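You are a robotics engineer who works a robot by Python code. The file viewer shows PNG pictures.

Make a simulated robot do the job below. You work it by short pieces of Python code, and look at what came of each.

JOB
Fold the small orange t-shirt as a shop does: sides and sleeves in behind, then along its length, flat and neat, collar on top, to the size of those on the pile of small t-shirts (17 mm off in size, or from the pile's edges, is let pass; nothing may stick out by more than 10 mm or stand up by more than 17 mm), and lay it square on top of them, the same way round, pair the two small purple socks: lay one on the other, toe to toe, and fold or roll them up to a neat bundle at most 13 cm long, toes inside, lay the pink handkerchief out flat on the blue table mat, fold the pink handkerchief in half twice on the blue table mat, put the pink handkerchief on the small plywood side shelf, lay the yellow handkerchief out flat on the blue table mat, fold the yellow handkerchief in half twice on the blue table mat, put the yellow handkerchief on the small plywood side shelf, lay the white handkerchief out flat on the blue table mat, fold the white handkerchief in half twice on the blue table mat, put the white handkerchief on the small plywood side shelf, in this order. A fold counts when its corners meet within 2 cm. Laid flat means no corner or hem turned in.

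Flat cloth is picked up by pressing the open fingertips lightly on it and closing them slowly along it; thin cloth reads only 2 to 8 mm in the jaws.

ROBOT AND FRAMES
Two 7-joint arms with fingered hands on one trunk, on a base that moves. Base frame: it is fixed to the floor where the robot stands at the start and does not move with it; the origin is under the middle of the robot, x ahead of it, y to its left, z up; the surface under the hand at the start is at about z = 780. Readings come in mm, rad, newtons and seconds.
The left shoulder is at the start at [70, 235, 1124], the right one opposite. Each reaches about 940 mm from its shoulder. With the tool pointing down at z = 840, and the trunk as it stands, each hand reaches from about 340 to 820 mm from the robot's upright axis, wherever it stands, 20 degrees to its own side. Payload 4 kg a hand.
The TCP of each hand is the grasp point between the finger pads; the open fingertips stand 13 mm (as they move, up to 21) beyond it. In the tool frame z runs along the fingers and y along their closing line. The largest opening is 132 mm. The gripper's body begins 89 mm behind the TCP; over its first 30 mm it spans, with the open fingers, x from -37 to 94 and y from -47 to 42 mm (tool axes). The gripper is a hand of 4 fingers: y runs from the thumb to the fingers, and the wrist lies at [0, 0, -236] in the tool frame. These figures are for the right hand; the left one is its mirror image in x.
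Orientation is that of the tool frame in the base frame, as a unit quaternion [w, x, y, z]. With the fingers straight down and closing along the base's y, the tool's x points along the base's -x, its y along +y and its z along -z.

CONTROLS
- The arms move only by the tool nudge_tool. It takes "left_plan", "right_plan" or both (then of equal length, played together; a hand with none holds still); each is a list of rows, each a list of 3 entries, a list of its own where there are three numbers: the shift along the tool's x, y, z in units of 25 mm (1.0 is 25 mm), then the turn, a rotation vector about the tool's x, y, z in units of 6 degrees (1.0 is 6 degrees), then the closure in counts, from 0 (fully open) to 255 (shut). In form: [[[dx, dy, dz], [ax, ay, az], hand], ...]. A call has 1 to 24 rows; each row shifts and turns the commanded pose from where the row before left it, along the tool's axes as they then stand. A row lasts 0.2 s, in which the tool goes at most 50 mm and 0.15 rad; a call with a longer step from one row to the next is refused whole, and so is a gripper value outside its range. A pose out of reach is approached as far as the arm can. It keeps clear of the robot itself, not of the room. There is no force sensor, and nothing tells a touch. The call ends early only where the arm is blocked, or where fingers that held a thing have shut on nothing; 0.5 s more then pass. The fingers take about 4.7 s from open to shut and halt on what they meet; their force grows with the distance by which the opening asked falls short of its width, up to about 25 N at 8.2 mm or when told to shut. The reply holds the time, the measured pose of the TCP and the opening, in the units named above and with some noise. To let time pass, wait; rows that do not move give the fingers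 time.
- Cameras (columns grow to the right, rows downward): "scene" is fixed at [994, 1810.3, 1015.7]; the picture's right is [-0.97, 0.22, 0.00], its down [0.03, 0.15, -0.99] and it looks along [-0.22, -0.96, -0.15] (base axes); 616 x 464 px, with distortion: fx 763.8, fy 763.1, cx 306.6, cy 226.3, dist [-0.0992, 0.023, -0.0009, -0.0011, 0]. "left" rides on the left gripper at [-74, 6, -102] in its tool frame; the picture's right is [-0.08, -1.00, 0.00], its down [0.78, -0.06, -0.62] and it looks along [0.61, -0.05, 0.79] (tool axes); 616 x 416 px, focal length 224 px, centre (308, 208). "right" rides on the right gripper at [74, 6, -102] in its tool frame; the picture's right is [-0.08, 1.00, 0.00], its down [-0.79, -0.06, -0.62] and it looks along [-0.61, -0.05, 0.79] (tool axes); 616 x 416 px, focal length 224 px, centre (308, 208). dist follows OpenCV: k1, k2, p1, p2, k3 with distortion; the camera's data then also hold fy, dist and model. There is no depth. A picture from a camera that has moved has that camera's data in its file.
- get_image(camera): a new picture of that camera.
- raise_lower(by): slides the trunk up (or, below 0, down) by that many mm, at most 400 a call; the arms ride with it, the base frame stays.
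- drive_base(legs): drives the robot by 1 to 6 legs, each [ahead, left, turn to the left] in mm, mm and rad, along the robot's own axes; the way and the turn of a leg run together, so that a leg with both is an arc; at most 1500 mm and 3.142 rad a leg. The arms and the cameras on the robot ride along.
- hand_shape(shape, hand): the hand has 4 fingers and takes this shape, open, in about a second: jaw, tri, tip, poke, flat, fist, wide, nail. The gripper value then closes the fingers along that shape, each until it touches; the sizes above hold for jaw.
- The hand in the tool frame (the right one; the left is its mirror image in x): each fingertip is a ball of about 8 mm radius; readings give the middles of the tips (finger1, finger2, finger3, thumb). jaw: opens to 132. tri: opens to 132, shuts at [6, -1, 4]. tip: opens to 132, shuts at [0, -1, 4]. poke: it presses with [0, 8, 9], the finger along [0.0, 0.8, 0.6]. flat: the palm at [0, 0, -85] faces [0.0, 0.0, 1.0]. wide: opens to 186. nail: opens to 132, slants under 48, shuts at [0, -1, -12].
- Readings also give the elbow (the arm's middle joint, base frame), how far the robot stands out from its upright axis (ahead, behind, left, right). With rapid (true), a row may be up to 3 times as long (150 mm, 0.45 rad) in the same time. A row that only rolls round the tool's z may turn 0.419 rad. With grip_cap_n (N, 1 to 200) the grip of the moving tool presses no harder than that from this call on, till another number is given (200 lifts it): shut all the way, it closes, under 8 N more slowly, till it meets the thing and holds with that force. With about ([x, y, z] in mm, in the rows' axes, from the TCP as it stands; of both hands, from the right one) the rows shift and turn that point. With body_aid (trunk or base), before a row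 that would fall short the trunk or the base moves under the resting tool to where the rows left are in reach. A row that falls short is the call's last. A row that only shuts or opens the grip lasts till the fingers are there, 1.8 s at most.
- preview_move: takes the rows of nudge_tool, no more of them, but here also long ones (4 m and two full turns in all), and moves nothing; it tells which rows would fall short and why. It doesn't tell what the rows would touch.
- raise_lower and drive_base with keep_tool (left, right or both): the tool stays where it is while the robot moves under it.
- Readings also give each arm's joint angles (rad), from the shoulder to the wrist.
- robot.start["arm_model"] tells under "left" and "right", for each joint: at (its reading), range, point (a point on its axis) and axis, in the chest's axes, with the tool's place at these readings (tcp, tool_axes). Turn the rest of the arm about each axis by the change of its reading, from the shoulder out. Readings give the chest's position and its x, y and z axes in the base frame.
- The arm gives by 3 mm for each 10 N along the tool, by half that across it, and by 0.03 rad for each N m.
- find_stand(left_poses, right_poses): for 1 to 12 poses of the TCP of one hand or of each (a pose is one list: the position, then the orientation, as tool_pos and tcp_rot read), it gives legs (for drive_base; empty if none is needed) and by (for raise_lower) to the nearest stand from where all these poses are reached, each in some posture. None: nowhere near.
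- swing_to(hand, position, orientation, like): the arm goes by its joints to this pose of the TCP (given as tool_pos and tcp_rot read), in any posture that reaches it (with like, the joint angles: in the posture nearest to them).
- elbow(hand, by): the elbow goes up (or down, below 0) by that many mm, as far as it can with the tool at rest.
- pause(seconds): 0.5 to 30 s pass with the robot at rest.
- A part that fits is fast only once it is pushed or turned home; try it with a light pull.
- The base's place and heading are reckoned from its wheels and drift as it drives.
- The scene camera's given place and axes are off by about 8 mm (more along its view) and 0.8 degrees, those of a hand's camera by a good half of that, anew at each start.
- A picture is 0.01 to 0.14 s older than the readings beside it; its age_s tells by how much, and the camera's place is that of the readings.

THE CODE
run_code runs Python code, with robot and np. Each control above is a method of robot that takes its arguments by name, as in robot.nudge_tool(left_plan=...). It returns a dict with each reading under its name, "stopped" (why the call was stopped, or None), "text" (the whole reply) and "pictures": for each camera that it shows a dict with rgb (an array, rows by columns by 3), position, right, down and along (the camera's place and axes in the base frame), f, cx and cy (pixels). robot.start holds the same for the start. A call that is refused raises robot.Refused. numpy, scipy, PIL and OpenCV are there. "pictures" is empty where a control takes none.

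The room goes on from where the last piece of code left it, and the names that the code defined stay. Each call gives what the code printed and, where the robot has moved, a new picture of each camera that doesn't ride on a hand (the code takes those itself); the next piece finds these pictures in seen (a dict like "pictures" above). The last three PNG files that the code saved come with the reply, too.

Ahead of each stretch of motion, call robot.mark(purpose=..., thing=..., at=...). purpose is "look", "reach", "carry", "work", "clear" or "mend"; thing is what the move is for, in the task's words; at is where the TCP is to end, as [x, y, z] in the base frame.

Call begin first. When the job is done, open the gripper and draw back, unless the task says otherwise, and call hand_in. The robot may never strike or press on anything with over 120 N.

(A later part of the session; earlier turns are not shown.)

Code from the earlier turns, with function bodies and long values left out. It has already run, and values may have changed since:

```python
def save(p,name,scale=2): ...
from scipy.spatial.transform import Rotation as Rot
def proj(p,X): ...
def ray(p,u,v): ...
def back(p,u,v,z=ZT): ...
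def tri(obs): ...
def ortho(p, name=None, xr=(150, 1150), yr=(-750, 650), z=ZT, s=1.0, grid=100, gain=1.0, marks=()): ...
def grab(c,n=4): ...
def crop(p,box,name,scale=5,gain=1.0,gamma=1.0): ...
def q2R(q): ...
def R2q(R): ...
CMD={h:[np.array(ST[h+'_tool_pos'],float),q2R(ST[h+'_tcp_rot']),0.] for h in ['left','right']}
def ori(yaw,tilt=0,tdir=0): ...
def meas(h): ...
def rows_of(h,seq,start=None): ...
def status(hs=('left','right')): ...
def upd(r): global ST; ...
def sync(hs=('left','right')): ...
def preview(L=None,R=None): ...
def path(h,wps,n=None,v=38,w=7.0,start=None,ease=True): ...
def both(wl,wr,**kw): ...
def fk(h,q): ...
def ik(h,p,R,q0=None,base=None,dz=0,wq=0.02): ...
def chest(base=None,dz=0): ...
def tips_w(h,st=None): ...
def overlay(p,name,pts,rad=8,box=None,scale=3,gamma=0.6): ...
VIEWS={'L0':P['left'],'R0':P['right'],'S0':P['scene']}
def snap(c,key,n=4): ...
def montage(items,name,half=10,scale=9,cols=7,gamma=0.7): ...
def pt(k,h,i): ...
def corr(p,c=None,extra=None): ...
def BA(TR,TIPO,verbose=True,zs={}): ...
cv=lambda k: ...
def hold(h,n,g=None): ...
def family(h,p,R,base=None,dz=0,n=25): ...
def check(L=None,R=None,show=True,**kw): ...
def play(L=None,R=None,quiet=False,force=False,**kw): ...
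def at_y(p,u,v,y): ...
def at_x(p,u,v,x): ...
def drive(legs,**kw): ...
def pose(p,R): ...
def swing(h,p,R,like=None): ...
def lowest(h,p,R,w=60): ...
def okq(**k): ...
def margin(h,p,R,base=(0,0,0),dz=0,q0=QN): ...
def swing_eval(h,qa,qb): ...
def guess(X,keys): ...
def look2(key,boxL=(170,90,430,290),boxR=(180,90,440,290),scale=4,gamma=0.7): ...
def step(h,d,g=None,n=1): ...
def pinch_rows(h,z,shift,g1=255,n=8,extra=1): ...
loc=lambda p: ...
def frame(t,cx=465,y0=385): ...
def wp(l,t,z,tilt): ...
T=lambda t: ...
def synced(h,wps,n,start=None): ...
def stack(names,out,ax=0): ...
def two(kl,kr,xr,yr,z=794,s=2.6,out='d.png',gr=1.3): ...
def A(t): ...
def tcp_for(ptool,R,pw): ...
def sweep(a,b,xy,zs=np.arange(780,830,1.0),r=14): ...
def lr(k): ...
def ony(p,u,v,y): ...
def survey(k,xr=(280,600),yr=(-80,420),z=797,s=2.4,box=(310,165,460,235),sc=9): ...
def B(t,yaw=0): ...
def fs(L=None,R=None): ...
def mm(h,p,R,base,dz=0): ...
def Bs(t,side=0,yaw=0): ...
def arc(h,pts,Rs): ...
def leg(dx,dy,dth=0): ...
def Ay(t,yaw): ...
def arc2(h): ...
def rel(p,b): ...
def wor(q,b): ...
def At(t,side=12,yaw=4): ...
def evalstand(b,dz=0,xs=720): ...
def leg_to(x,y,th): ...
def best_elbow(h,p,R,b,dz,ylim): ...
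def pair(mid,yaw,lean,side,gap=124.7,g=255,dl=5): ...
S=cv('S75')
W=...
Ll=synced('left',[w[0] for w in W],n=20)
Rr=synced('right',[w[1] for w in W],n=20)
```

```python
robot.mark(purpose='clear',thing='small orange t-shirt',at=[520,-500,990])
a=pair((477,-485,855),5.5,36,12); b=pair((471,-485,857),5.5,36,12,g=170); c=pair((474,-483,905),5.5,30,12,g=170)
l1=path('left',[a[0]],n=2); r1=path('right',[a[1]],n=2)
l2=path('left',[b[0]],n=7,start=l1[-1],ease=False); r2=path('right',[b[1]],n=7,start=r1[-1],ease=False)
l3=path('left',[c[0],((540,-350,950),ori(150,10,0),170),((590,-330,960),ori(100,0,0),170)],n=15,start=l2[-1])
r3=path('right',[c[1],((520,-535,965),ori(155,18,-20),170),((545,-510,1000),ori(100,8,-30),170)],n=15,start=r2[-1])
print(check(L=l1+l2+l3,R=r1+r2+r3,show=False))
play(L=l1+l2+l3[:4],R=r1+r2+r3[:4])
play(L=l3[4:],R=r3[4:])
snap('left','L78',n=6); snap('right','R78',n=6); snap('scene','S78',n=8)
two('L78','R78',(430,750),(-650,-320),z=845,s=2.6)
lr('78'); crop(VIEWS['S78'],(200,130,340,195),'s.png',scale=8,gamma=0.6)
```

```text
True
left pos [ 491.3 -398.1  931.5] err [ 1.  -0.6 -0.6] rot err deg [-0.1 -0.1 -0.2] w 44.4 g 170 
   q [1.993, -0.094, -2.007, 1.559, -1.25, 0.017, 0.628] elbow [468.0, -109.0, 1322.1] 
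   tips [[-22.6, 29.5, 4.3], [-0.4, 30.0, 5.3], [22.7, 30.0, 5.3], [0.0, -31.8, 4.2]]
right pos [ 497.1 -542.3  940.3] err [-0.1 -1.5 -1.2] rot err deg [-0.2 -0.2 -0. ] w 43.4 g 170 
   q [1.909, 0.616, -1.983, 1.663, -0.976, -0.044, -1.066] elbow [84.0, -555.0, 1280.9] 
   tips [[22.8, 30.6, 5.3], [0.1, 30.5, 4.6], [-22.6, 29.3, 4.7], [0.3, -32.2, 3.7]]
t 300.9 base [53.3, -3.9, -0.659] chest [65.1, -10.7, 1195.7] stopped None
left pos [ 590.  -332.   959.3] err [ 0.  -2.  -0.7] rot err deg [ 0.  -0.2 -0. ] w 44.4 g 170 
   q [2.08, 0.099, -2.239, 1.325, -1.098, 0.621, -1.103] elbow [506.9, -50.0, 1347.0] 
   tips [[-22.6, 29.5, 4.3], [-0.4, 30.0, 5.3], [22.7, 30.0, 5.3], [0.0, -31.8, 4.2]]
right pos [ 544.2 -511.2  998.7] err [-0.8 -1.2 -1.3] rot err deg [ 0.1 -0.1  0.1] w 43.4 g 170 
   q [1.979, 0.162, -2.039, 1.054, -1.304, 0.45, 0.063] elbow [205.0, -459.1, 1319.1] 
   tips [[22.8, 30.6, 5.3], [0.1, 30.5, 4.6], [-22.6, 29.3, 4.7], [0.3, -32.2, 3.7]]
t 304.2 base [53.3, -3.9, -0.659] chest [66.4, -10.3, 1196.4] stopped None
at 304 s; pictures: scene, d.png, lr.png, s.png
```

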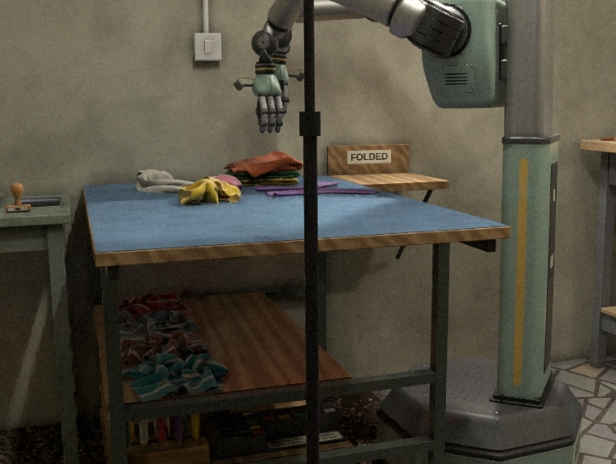

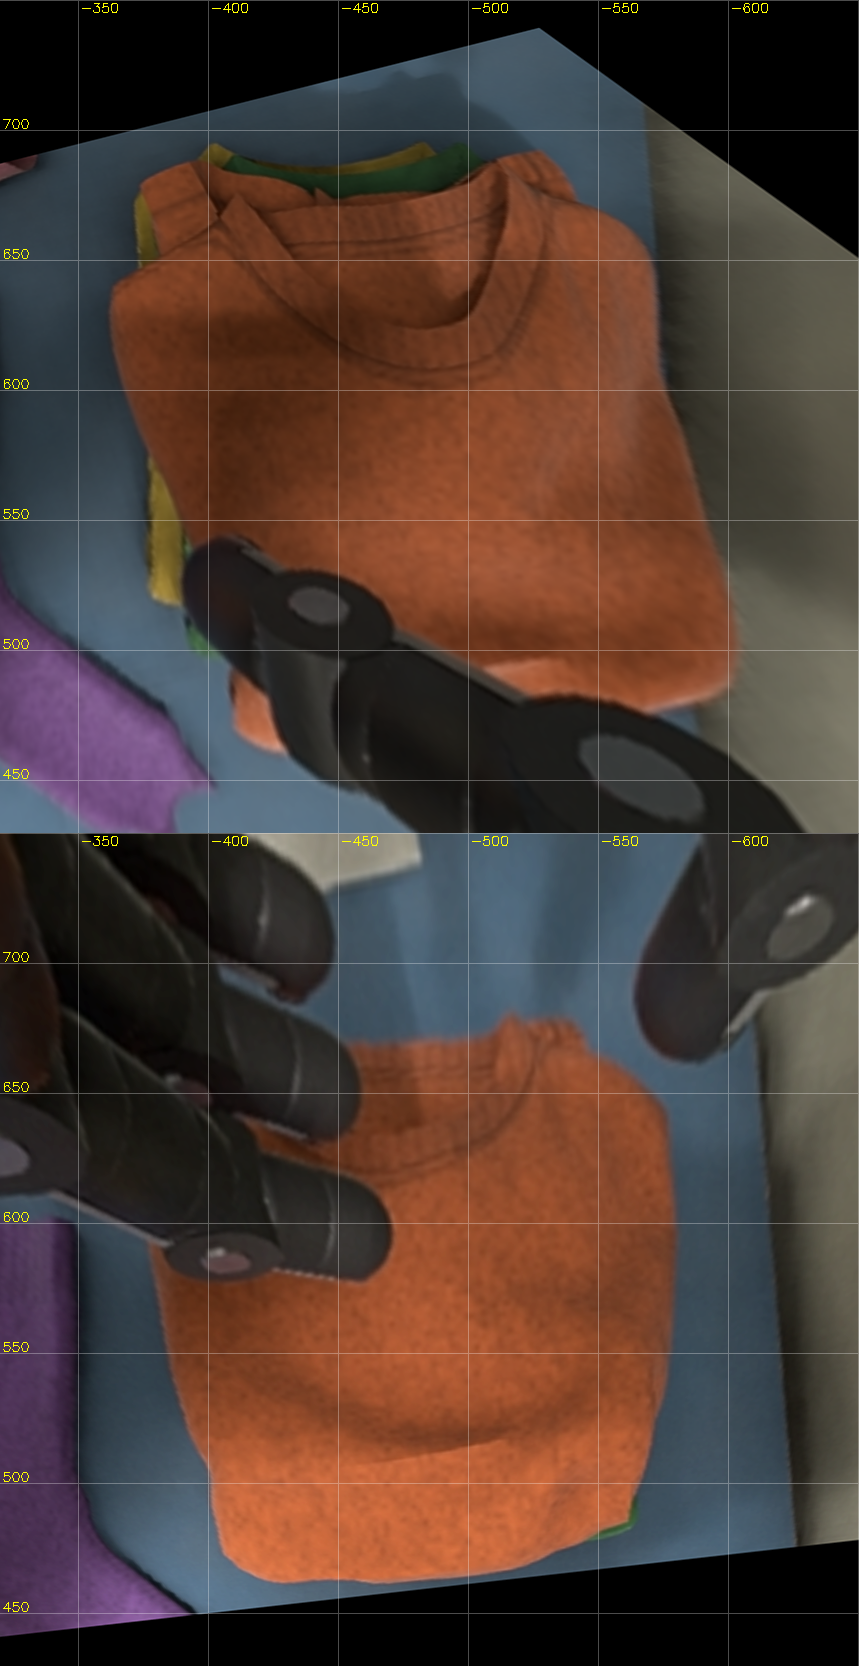

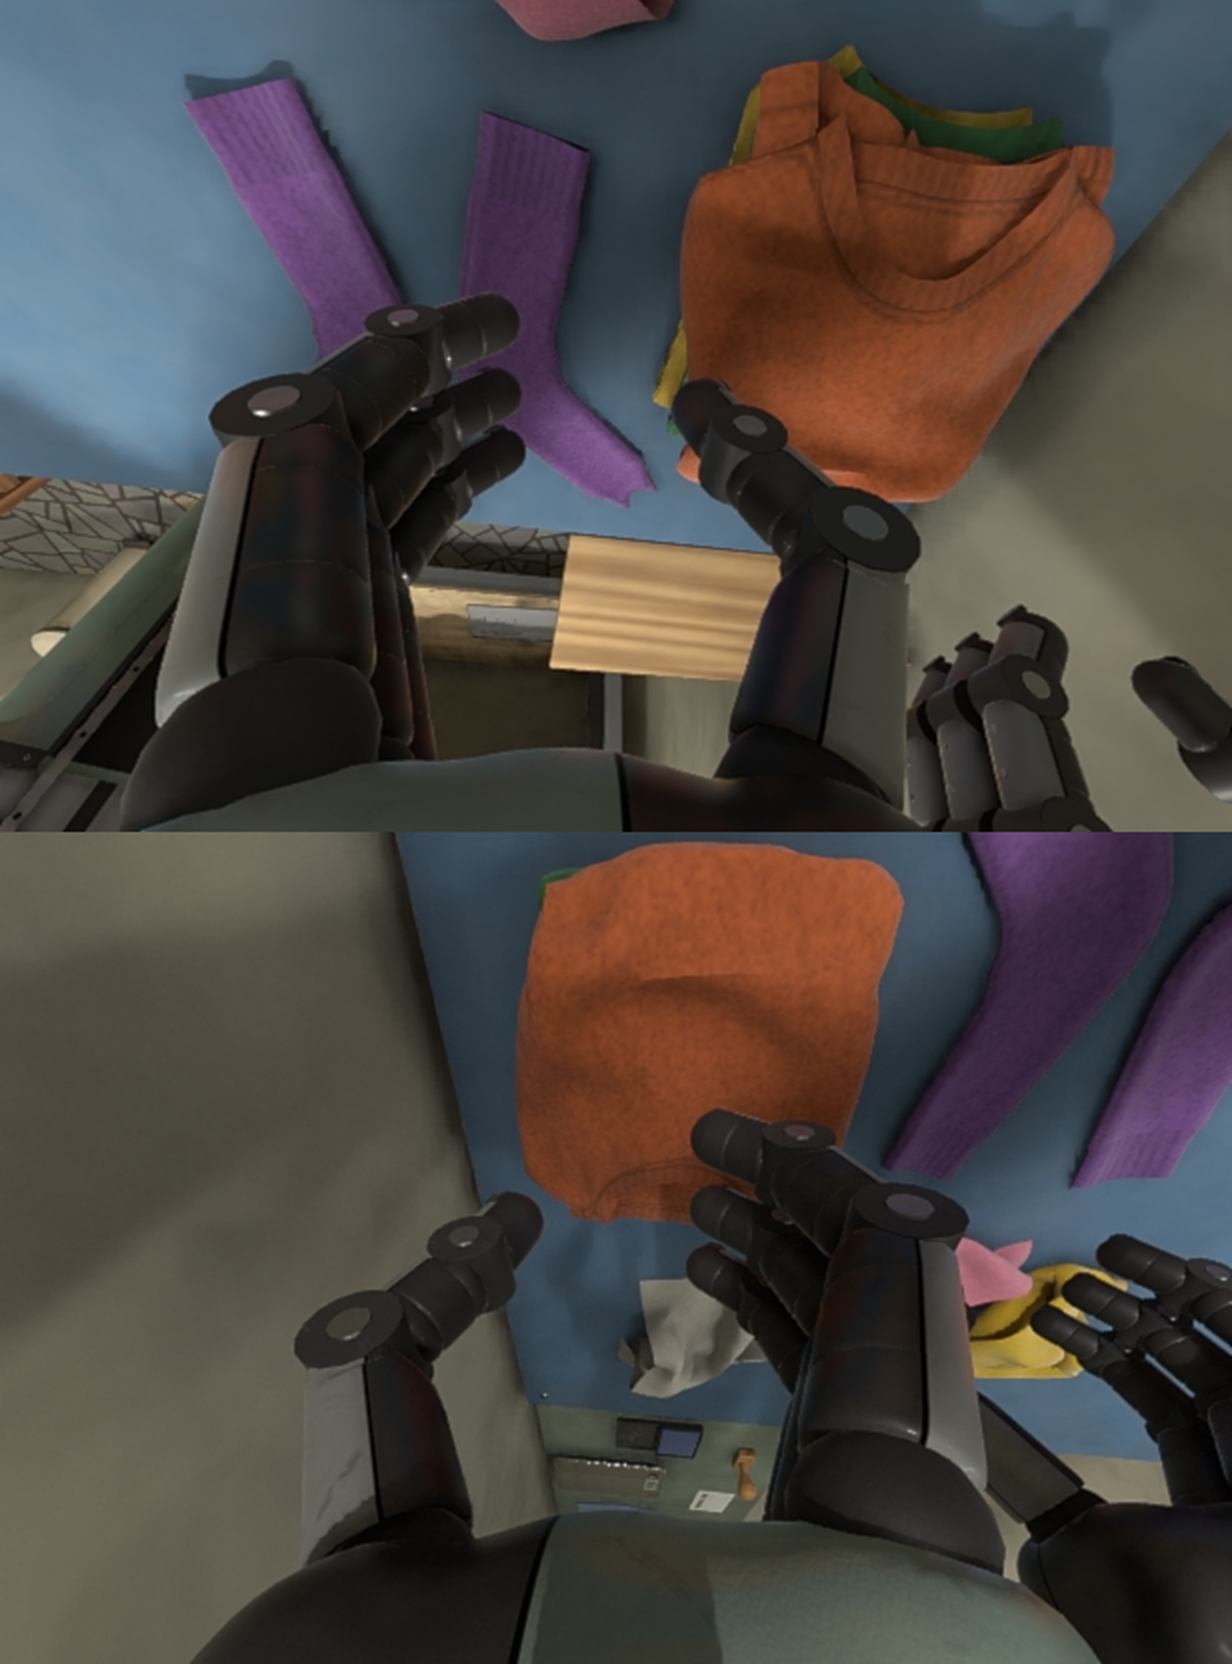

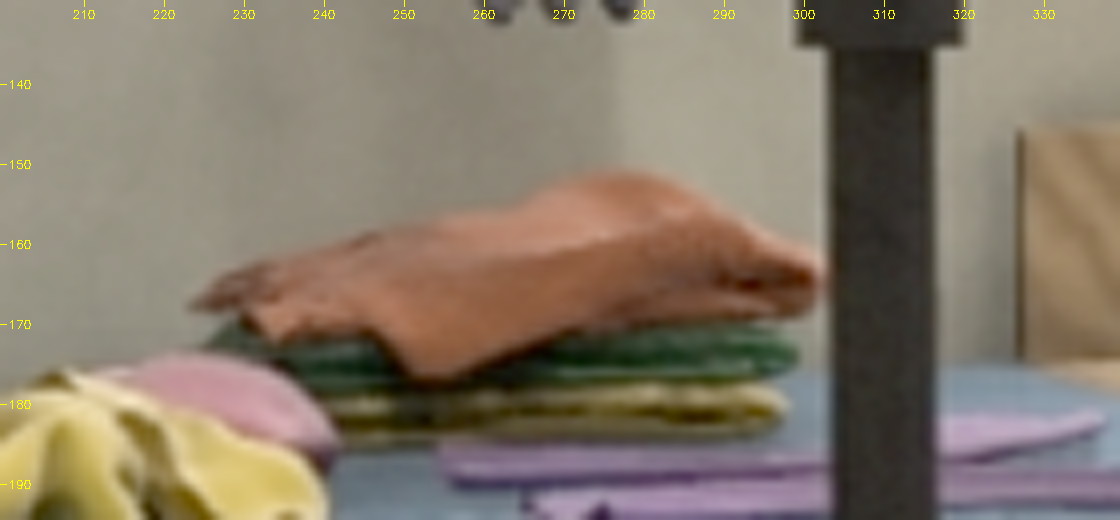

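```python
def ft(Fp,Tp,side=0):
    """hand pose from wanted middle-finger and thumb tip centres"""
    Fp=np.array(Fp,float);Tp=np.array(Tp,float); d=np.linalg.norm(Fp-Tp); y=(Fp-Tp)/d
    z=np.array([0,0,-1.]); z=z-y*(z@y); z/=np.linalg.norm(z); x=np.cross(y,z)
    R=Rot.from_matrix(np.stack([x,y,z],1))*Rot.from_euler('y',side,degrees=True)
    return ((Fp+Tp)/2+R.apply([0,0.7,-4.6]),R,float(np.clip(255*(1-(d-18)/132),0,255)))
def ftpath(keys,ns,side=0):
    out=[]
    for (a,b),n in zip(zip(keys[:-1],keys[1:]),ns):
        for i in range(n):
            f=(i+1)/n; out.append(ft(np.array(a[0])*(1-f)+np.array(b[0])*f,np.array(a[1])*(1-f)+np.array(b[1])*f,side))
    return out
Th=(598,-458,867)
K=[((607,-350,803),Th),((607,-369,805),Th),((606,-378,824),Th),((605,-391,840),(598,-459,864)),((603,-420,846),(599,-461,858))]
p0=ft(*K[0])
l1=path('left',[(p0[0]+[0,12,45],p0[1],p0[2]),p0],n=11)
l2=ftpath(K,[3,3,4,6])
r1=path('right',[((455,-480,1010),ori(100,5,-30),170)],n=8)
print(p0[0],p0[2],check(L=l1+l2[:13],R=r1,show=False))
robot.mark(purpose='mend',thing='small orange t-shirt (tuck its left side under)',at=[float(v) for v in l2[-1][0]])
play(L=l1,R=r1)
print(tips_w('left'))
play(L=l2+l2[-1:])
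print(tips_w('left'))
snap('left','L79',n=6); snap('right','R79',n=6); snap('scene','S79',n=8)
lr('79'); crop(VIEWS['S79'],(200,130,340,195),'s.png',scale=8,gamma=0.6)
```

```text
[ 602.7 -401.1  838.6] 46.63209248470182 True
left pos [ 603.2 -401.9  838.8] err [ 0.5 -0.8  0.2] rot err deg [ 0.1 -0.1  0. ] w 107.4 g 46.63209248470182 
   q [1.766, 0.363, -2.19, 1.457, -0.51, 0.145, -1.363] elbow [575.9, 9.8, 1242.2] 
   tips [[-23.4, 61.3, 4.2], [0.5, 62.2, 5.1], [22.6, 61.2, 4.4], [-0.1, -64.7, 4.6]]
right pos [ 454.  -481.4 1008.5] err [-1.  -1.4 -1.5] rot err deg [ 0.  -0.4  0.1] w 43.4 g 170 
   q [2.133, 0.389, -2.063, 1.559, -1.25, 0.438, 0.302] elbow [129.1, -499.0, 1359.0] 
   tips [[22.8, 30.6, 5.3], [0.1, 30.5, 4.6], [-22.6, 29.3, 4.7], [0.3, -32.2, 3.7]]
t 307.4 base [53.3, -3.9, -0.659] chest [66.4, -10.1, 1196.7] stopped None
[[ 630.8 -353.3  804.2]
 [ 607.  -351.   802.9]
 [ 584.9 -349.7  804. ]
 [ 598.5 -459.8  867.6]]
left pos [ 602.  -439.3  856. ] err [ 0.8 -0.7 -0.2] rot err deg [0. 0. 0.] w 18.5 g 206.88444427279 
   q [1.799, 0.04, -2.241, 1.079, -0.759, 0.45, -1.347] elbow [519.1, -84.0, 1255.1] 
   tips [[-22.2, 34.5, 4.9], [-0.7, 12.7, 5.4], [23.2, 10.7, 3.9], [-0.8, -12.0, 0.8]]
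t 312.0 base [53.3, -3.9, -0.659] chest [66.1, -10.4, 1196.7] stopped None
[[ 627.2 -409.8  841.6]
 [ 603.7 -428.7  847.3]
 [ 579.8 -427.9  849.3]
 [ 601.7 -451.1  858.6]]
at 312 s; pictures: scene, lr.png, s.png
```

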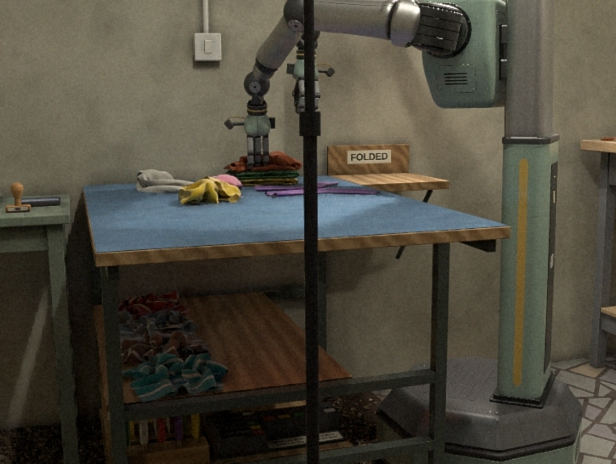

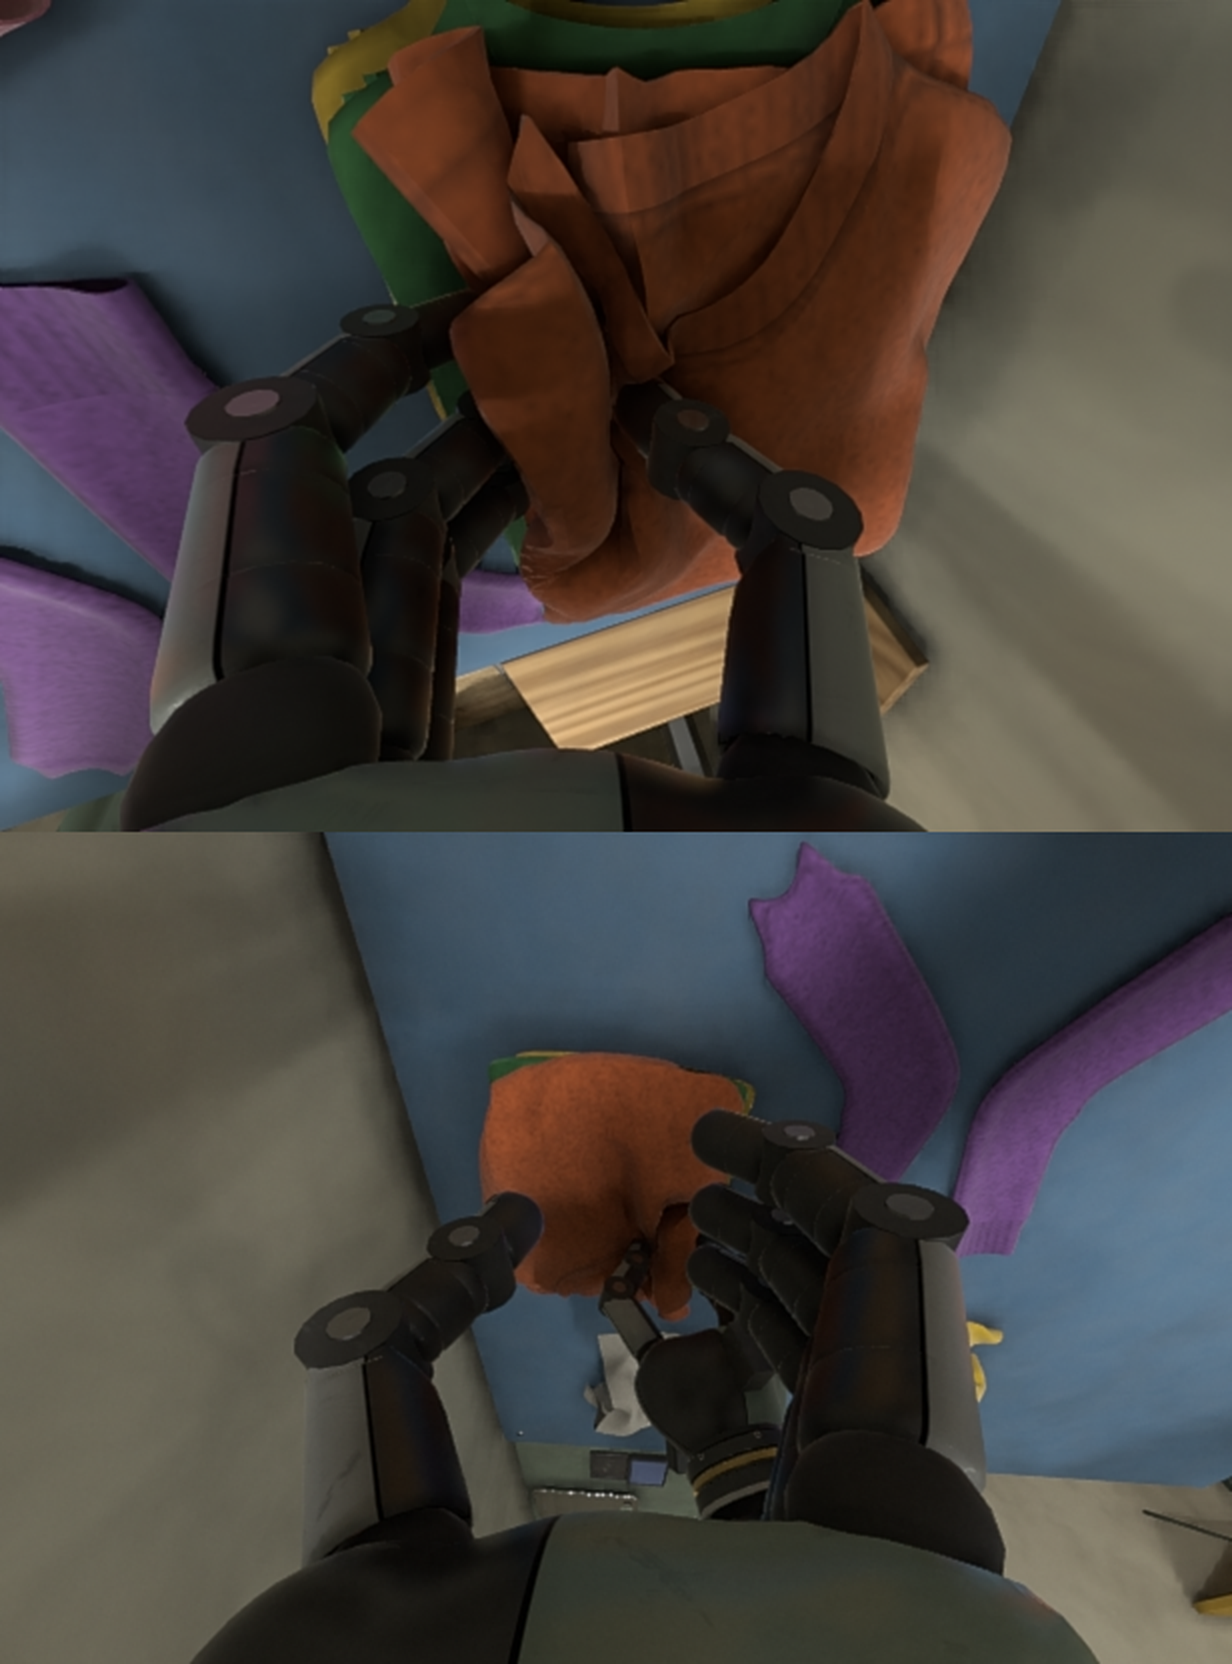

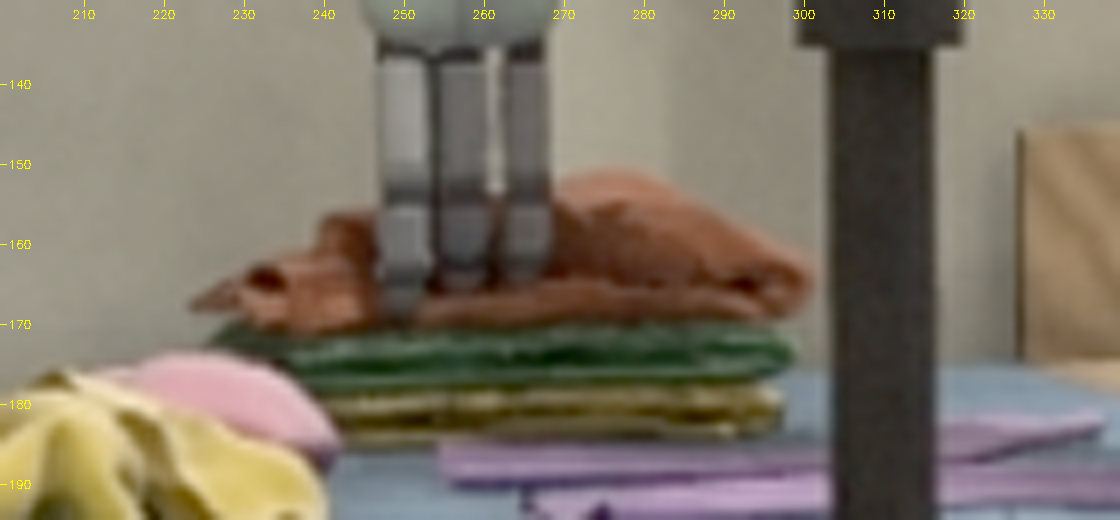

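```python
import inspect
print(status())
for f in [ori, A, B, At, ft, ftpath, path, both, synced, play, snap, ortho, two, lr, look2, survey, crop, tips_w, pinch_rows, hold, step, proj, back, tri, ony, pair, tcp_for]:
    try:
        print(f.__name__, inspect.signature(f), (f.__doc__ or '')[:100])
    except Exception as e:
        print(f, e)
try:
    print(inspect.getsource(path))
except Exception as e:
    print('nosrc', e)
look2(80)
```

```text
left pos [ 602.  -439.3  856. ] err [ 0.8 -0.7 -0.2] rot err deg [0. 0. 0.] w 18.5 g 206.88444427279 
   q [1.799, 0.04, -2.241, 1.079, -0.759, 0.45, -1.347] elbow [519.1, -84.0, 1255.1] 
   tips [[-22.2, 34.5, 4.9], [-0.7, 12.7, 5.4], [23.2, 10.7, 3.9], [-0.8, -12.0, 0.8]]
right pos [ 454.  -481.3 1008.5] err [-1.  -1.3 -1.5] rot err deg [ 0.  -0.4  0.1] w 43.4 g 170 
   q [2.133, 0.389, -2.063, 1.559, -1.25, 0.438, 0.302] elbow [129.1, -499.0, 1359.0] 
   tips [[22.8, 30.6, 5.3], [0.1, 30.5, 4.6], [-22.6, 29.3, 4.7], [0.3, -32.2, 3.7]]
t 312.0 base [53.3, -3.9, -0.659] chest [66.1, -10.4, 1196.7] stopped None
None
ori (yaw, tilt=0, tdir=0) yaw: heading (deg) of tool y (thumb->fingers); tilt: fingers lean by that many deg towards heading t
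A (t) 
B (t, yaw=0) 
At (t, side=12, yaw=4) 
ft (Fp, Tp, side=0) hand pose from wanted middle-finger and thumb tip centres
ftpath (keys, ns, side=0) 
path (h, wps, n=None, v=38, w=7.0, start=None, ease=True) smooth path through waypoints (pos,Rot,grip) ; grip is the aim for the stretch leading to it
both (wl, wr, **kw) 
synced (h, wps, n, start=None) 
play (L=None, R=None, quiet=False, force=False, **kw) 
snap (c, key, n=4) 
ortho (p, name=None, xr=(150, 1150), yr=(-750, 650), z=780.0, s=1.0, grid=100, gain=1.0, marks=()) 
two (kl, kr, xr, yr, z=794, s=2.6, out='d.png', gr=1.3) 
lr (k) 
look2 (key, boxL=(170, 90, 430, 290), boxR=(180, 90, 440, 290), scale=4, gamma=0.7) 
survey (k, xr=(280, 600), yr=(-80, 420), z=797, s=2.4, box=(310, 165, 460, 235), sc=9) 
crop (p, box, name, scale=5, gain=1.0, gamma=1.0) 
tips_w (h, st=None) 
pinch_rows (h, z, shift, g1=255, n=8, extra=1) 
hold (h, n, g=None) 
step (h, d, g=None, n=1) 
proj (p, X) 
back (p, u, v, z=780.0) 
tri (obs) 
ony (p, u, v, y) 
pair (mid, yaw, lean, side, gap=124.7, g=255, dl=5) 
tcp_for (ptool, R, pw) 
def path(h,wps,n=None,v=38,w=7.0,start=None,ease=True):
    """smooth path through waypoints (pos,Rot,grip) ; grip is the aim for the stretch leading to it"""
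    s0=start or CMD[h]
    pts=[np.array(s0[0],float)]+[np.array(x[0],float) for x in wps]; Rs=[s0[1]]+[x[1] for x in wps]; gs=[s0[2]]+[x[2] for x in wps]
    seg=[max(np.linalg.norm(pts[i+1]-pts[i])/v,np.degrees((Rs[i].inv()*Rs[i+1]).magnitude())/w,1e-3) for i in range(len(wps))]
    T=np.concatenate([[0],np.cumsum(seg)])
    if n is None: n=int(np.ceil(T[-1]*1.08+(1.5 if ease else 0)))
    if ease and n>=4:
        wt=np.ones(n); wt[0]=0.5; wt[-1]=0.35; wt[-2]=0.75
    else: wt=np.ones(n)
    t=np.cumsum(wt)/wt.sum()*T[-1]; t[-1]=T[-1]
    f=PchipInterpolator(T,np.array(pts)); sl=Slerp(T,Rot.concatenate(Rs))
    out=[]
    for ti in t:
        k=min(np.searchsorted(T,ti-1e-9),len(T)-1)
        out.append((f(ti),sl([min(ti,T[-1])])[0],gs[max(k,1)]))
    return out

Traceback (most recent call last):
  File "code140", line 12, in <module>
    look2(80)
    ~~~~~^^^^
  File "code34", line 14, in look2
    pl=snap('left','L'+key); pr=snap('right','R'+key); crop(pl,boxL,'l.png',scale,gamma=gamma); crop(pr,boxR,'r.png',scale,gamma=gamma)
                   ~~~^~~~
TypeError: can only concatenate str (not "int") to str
at 312 s; pictures: none, as the robot has not moved
```

```python
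look2('80')
ps=snap('scene','S80'); crop(ps,(250,150,450,260),'s.png',6)
```

```text
at 312 s; pictures: l.png, r.png, s.png
```

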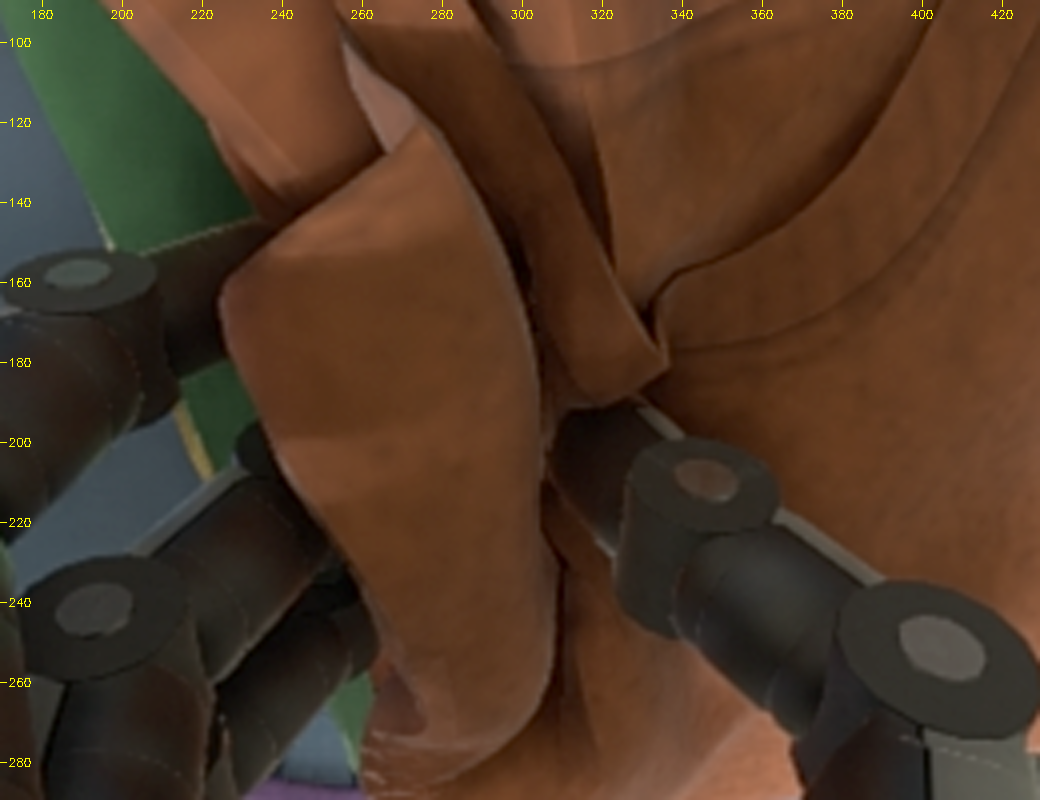

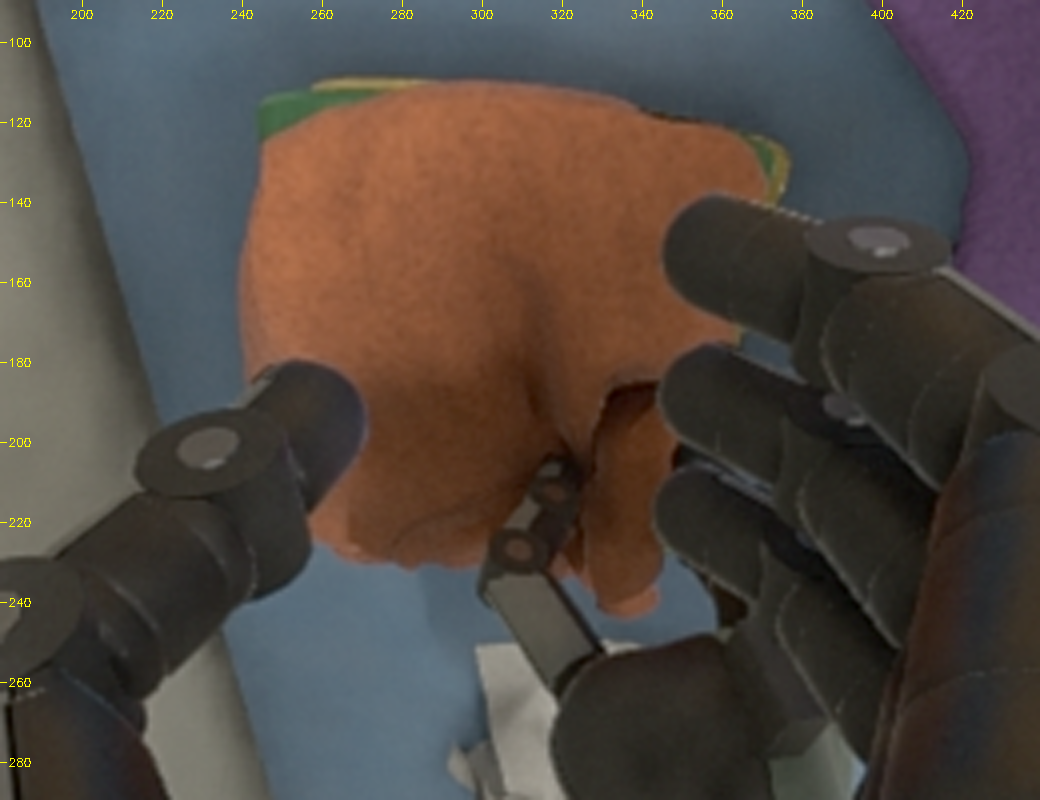

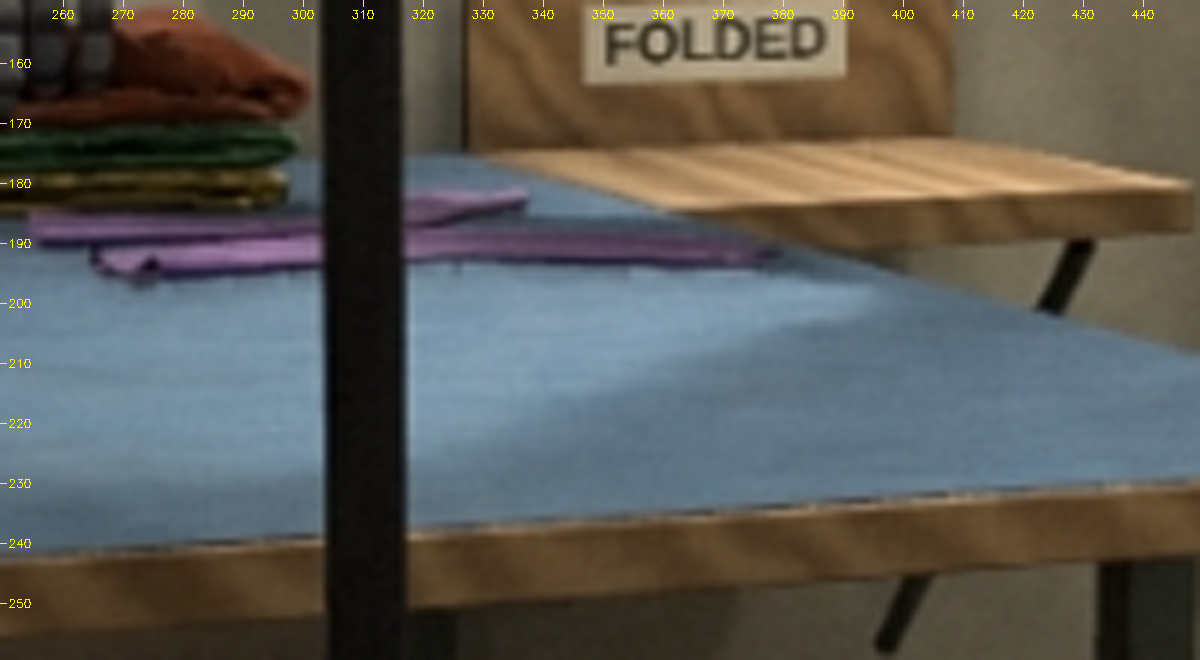

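```python
lr('80')
snap('scene','S80',n=12); crop(VIEWS['S80'],(190,120,330,200),'s.png',9,gamma=0.6)
print(tips_w('left'))
print([k for k in VIEWS.keys()][-40:])
```

```text
[[ 627.2 -409.8  841.6]
 [ 603.7 -428.7  847.3]
 [ 579.8 -427.9  849.3]
 [ 601.7 -451.1  858.6]]
['S67', 'L68', 'R68', 'S68', 'L69', 'R69', 'S69', 'L70', 'R70', 'S70', 'L71', 'R71', 'S71', 'L72', 'R72', 'S72', 'L73', 'R73', 'S73', 'L74', 'R74', 'S74', 'L75', 'R75', 'S75', 'L76', 'R76', 'S76', 'L77', 'R77', 'S77', 'L78', 'R78', 'S78', 'L79', 'R79', 'S79', 'L80', 'R80', 'S80']
at 312 s; pictures: lr.png, s.png
```

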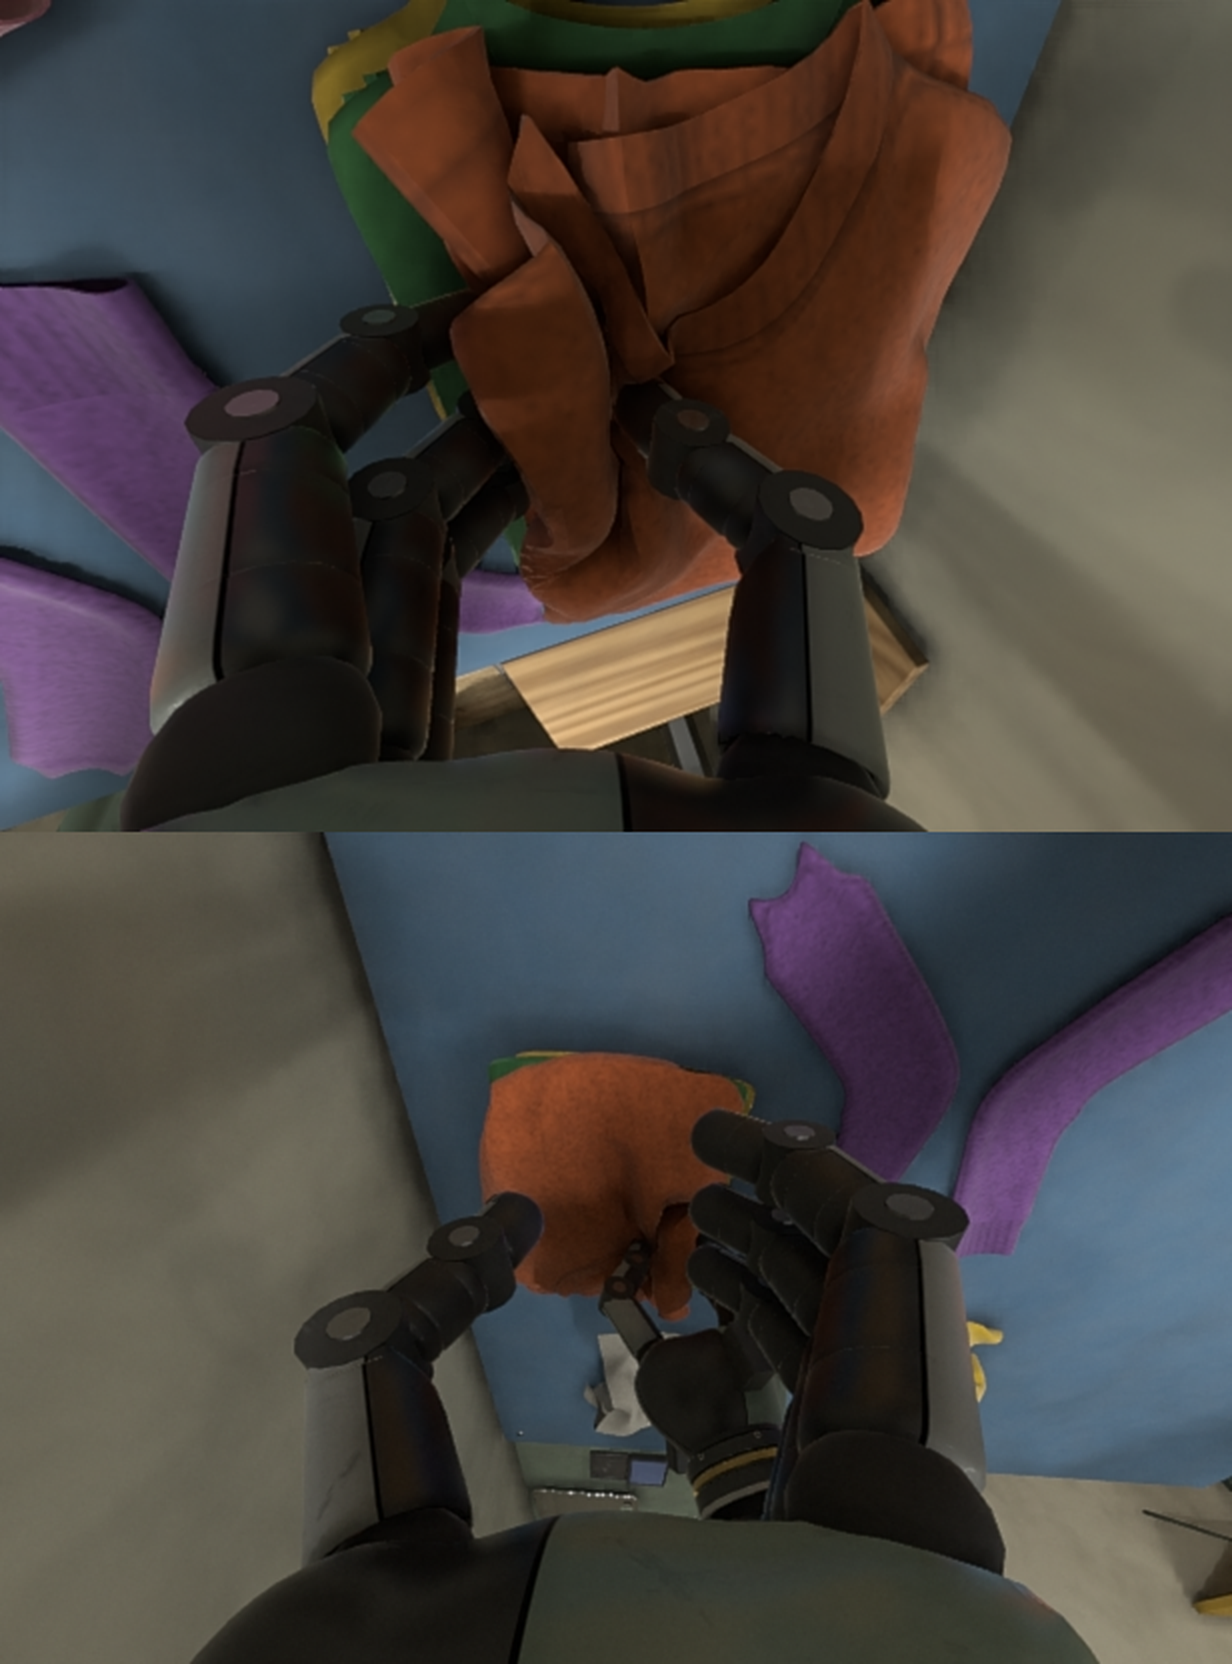

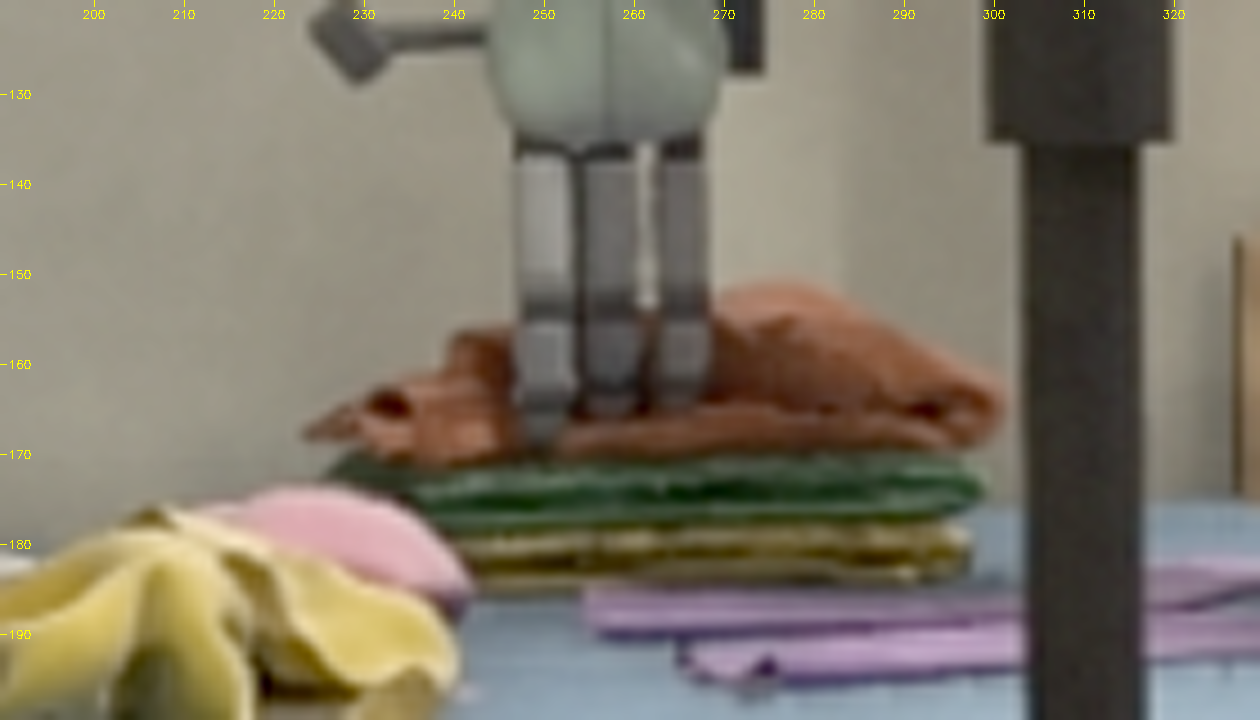

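```python
p,R,g=CMD['left']
d=18+132*(1-g/255)
F0=p+R.apply([0,d/2-0.7,4.6]); T0=p+R.apply([0,-d/2-0.7,4.6]); print(F0,T0,R.apply([0,0,1]))
robot.mark(purpose='work',thing='small orange t-shirt',at=[604,-412,860])
seq=ftpath([(F0,T0),((603,-400,846),(601,-452,853)),((605,-372,856),(601,-452,853))],[4,3])
play(L=seq)
print(tips_w('left'))
snap('left','L81');snap('right','R81');lr('81')
snap('scene','S81',n=12); crop(VIEWS['S81'],(190,120,330,200),'s.png',9,gamma=0.6)
```

```text
[ 603. -420.  846.] [ 599. -461.  858.] [-0.  -0.3 -1. ]
left pos [ 603.6 -412.1  859. ] err [ 0.6 -0.6 -0.1] rot err deg [0.3 0.  0.1] w 61.9 g 134.92572033410013 
   q [1.702, -0.305, -2.485, 0.534, -1.145, 0.857, -1.573] elbow [436.1, -161.9, 1211.0] 
   tips [[-22.9, 38.3, 4.6], [-0.1, 37.9, 5.3], [23.7, 38.6, 5.7], [0.3, -41.6, 4.0]]
t 314.5 base [53.3, -3.9, -0.659] chest [66.0, -10.5, 1196.0] stopped None
[[ 628.3 -374.8  856. ]
 [ 605.5 -374.1  855.3]
 [ 581.8 -372.2  855. ]
 [ 601.3 -453.4  853.3]]
at 314 s; pictures: scene, lr.png, s.png
```

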